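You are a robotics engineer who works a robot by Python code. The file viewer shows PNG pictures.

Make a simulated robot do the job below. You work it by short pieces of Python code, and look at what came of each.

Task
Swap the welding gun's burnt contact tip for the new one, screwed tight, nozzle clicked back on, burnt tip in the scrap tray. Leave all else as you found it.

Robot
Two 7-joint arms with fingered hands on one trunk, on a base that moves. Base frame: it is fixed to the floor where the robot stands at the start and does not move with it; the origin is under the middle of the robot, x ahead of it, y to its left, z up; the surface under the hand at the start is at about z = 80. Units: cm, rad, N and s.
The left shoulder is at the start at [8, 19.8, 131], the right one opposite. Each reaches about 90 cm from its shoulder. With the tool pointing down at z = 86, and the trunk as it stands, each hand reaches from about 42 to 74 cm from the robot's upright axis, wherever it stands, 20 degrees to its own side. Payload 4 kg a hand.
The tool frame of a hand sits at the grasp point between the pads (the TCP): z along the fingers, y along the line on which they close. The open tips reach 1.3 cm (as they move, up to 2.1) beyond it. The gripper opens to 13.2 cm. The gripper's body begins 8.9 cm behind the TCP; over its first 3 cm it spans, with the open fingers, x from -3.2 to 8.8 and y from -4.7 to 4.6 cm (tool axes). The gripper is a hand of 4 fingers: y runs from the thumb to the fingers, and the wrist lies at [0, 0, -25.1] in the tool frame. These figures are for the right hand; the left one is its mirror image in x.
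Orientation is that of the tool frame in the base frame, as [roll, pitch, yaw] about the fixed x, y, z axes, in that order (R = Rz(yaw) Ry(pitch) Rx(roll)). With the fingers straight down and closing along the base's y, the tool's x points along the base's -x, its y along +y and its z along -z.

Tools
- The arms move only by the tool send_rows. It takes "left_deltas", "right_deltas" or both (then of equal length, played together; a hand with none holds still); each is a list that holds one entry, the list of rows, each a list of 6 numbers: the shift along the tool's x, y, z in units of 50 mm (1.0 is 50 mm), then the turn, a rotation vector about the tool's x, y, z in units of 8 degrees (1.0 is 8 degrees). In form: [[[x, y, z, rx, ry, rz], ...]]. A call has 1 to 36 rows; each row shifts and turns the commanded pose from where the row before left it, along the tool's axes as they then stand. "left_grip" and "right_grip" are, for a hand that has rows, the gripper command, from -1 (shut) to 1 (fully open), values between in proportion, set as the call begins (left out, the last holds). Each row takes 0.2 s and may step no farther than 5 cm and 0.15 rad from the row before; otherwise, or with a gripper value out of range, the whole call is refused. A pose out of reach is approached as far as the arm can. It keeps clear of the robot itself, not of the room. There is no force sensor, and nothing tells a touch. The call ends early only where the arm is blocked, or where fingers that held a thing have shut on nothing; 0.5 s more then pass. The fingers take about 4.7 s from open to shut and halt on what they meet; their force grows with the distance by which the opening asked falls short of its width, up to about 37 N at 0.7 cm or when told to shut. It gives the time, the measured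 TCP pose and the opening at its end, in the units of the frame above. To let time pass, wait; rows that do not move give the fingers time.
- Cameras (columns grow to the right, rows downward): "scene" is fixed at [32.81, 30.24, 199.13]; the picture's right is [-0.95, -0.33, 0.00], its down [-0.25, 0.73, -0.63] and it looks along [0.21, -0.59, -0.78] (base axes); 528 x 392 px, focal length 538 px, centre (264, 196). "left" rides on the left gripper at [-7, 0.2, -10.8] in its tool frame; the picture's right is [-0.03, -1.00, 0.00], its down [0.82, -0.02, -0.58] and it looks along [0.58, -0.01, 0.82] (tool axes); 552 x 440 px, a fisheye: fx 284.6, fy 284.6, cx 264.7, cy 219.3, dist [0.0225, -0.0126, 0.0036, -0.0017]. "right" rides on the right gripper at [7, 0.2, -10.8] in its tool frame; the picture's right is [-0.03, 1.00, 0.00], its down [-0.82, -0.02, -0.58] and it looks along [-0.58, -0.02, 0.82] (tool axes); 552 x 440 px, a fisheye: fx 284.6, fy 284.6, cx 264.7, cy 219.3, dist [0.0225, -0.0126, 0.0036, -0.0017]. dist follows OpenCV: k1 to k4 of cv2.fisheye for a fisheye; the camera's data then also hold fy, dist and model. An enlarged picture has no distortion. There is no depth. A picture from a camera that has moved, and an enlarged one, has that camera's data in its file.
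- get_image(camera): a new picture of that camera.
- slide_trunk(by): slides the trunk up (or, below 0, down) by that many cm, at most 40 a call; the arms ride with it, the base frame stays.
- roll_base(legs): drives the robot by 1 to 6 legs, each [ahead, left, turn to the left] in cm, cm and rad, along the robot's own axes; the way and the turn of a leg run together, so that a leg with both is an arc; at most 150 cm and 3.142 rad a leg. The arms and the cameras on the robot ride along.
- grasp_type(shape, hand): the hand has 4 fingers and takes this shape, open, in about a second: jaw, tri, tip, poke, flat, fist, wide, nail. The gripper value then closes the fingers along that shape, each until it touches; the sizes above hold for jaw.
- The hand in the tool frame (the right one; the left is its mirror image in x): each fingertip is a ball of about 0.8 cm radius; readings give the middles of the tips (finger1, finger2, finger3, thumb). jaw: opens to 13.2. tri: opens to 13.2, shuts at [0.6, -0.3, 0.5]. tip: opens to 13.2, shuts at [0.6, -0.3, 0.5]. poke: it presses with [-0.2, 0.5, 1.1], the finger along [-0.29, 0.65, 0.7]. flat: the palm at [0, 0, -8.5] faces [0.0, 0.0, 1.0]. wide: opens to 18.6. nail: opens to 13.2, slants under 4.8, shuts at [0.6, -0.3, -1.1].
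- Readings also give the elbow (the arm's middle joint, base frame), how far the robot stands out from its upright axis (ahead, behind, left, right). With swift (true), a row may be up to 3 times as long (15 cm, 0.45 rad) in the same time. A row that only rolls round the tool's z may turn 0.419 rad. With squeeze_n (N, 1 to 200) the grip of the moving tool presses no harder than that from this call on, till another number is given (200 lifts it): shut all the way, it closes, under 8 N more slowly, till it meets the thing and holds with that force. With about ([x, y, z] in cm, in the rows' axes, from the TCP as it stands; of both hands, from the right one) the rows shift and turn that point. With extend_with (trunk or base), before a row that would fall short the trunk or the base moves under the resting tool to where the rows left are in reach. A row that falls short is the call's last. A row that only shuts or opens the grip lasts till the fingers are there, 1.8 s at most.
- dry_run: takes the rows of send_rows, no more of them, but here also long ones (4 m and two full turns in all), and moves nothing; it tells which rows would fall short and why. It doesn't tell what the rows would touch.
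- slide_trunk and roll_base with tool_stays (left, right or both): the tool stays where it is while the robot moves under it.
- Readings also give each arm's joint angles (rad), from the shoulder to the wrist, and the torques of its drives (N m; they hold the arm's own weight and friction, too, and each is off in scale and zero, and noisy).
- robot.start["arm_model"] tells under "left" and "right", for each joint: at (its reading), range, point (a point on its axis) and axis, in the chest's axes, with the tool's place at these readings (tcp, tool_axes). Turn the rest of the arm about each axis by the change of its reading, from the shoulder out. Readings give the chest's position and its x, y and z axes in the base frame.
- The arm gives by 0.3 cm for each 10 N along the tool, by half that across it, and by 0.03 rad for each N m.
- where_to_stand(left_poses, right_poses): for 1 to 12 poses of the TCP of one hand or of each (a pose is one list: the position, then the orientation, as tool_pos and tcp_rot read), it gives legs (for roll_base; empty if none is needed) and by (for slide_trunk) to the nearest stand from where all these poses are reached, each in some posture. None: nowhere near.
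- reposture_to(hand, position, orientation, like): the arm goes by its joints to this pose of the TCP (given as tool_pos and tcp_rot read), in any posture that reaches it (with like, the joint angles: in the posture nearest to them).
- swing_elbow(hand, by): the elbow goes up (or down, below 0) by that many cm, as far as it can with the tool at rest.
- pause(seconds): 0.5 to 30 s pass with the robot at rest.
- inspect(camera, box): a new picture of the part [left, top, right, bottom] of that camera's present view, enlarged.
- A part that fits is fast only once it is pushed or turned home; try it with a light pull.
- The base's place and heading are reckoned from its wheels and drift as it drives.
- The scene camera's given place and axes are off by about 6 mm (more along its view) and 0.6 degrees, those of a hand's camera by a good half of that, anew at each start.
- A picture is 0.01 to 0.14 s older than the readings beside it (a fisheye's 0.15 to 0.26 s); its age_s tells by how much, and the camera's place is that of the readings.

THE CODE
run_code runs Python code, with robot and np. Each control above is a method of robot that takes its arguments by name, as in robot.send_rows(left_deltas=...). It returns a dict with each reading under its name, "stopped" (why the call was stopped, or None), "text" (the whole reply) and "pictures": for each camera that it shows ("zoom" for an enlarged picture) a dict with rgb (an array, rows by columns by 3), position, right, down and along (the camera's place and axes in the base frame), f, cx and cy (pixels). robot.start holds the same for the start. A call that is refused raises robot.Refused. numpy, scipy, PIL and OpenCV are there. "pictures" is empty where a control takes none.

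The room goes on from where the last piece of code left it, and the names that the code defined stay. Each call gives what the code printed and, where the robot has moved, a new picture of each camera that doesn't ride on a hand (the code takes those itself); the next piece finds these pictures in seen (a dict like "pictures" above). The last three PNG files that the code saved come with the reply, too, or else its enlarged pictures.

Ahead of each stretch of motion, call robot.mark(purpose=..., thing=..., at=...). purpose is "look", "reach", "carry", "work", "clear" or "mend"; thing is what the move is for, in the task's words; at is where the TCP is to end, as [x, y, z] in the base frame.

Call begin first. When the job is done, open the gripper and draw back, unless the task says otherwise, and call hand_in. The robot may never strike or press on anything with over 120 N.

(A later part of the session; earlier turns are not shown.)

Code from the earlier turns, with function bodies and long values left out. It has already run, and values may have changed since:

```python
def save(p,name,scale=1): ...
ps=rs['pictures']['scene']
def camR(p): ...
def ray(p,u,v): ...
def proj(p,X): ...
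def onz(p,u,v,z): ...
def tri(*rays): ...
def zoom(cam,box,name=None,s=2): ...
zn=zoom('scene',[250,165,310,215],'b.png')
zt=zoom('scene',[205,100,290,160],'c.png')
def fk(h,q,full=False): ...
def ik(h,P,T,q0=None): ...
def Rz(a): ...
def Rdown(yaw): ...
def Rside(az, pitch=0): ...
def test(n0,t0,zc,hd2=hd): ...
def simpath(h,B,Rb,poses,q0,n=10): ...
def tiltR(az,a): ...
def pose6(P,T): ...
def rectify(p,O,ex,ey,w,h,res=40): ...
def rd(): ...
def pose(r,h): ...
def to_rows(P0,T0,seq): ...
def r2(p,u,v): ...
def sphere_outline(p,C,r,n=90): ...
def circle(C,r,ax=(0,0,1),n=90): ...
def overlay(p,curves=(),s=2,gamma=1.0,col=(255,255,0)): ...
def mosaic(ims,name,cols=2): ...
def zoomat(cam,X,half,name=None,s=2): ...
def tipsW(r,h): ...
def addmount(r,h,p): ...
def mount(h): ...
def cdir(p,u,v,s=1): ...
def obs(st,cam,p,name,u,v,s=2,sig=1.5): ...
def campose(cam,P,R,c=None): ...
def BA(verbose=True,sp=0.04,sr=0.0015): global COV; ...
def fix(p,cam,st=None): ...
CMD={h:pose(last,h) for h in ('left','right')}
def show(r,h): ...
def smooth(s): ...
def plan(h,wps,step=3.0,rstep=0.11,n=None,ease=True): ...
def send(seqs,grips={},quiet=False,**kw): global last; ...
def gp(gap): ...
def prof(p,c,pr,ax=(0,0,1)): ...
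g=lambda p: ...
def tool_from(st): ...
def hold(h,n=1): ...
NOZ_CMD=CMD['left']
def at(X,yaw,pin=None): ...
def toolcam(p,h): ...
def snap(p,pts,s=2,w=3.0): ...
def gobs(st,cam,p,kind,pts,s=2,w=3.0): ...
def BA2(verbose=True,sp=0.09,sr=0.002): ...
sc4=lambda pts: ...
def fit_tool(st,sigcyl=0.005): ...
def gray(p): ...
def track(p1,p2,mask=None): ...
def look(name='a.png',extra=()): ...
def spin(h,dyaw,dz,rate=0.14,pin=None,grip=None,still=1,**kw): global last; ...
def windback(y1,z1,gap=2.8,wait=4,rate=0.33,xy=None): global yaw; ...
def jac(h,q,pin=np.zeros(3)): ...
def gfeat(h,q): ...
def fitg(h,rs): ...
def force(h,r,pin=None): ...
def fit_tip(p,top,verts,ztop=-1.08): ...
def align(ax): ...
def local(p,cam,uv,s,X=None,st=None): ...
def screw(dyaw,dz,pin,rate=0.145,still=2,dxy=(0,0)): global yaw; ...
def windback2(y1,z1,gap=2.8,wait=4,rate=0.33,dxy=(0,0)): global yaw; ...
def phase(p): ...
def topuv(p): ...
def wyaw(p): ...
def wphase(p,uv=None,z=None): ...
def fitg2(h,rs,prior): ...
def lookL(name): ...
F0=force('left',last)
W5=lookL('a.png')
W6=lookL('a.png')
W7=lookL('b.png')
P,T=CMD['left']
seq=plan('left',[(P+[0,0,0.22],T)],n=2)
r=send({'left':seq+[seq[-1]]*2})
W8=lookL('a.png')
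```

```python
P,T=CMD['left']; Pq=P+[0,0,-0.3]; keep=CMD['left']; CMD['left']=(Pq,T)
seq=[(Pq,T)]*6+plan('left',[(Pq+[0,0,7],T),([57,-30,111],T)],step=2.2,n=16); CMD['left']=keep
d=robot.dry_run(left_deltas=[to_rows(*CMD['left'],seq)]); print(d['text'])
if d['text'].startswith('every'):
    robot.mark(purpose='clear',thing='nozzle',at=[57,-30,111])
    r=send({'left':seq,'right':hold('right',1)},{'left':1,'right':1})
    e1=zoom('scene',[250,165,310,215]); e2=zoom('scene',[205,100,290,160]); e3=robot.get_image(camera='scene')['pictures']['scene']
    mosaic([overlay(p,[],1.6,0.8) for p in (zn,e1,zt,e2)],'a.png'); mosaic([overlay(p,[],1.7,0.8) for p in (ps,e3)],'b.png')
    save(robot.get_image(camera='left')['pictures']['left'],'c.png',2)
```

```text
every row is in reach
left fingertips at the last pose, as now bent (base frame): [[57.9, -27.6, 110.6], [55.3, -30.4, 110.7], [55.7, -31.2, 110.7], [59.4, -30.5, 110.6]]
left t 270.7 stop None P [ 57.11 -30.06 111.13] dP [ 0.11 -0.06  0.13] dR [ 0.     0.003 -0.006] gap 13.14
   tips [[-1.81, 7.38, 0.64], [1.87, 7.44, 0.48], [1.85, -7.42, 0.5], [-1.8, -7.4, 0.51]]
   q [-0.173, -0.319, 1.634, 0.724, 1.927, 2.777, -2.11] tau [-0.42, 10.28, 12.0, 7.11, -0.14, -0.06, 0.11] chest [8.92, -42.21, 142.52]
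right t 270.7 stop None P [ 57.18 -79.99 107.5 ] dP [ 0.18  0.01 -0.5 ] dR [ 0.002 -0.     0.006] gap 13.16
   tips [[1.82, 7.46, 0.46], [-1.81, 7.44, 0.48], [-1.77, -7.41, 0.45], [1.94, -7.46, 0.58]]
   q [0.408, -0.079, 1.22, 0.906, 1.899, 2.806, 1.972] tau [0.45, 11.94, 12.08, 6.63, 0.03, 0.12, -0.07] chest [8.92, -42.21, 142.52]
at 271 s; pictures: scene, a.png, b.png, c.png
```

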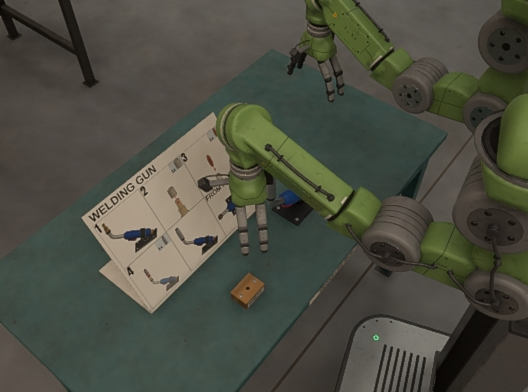

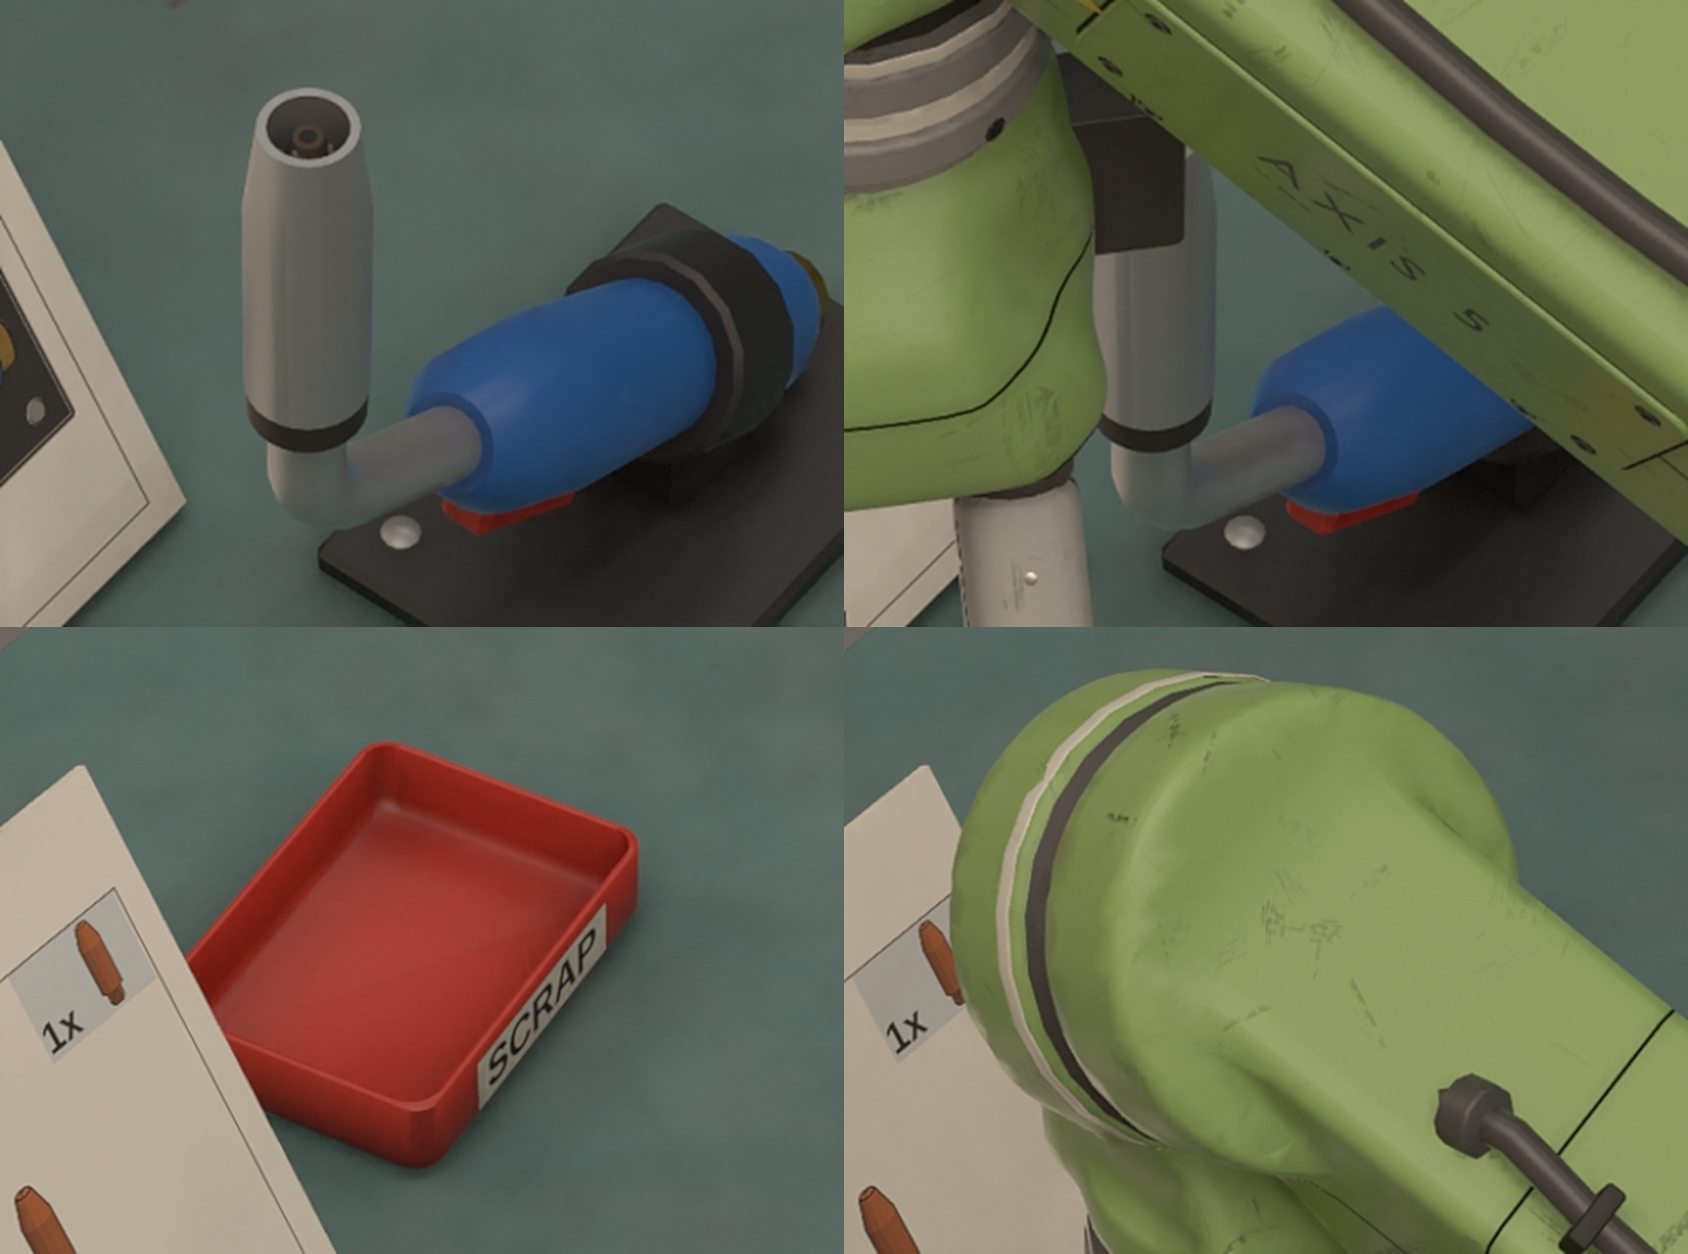

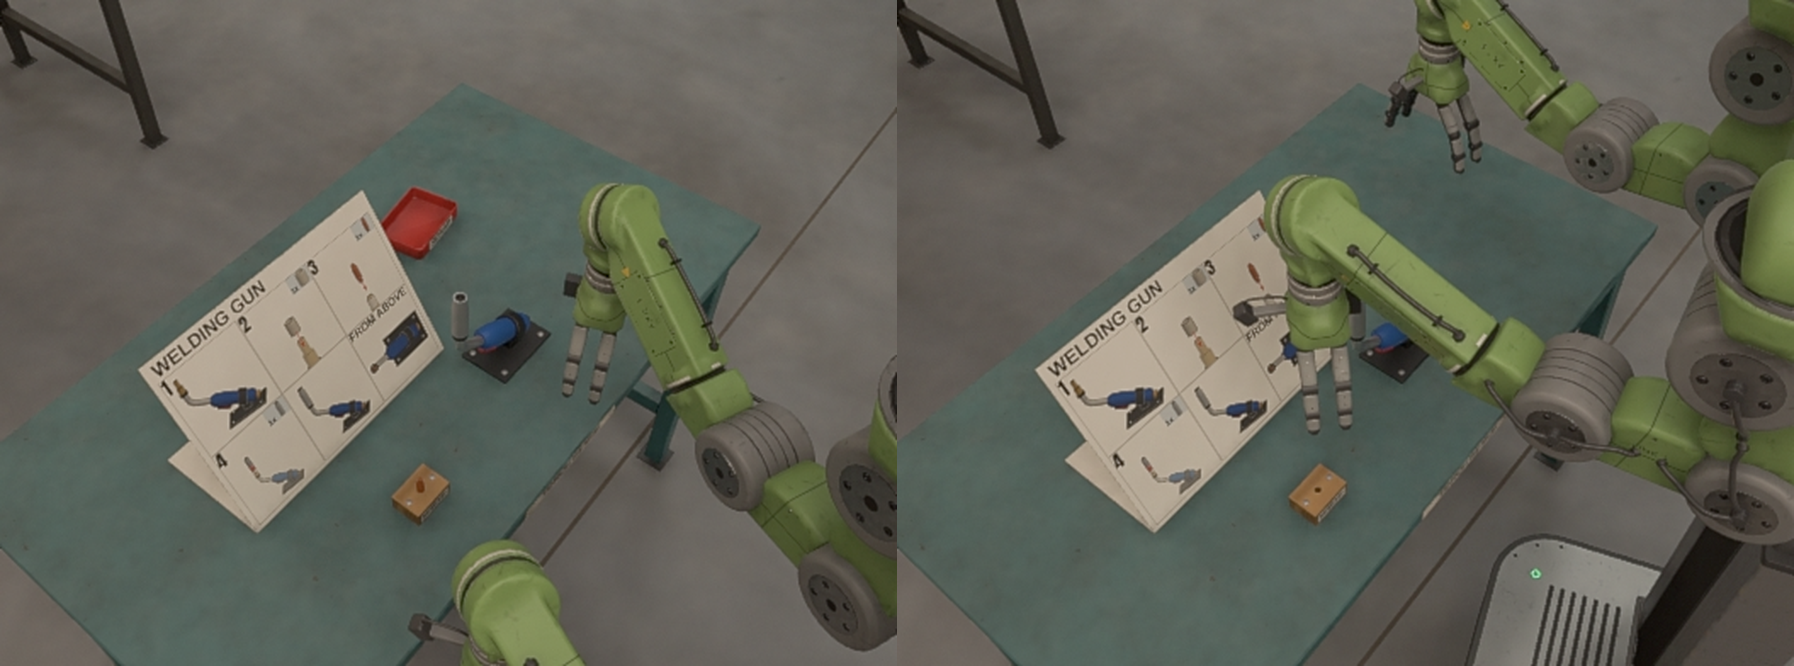

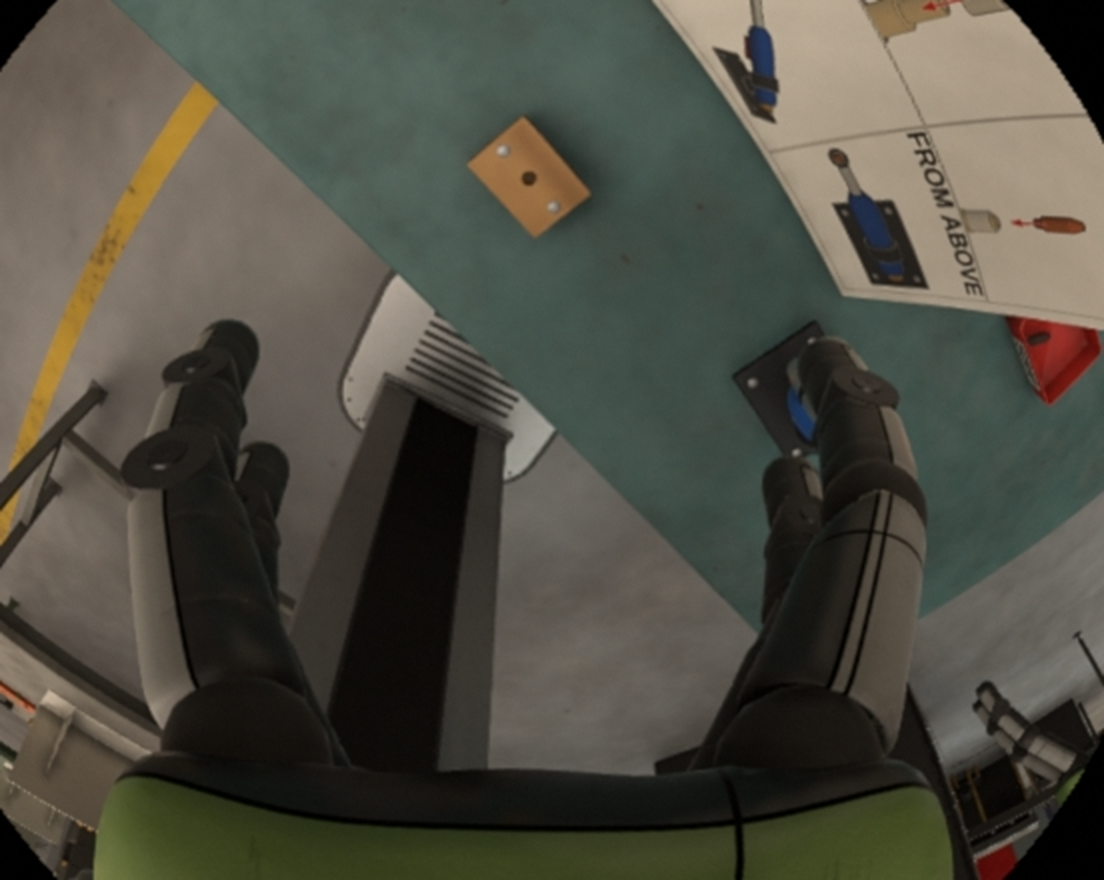

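Request:
hand_in()

```text
Handed in.
```

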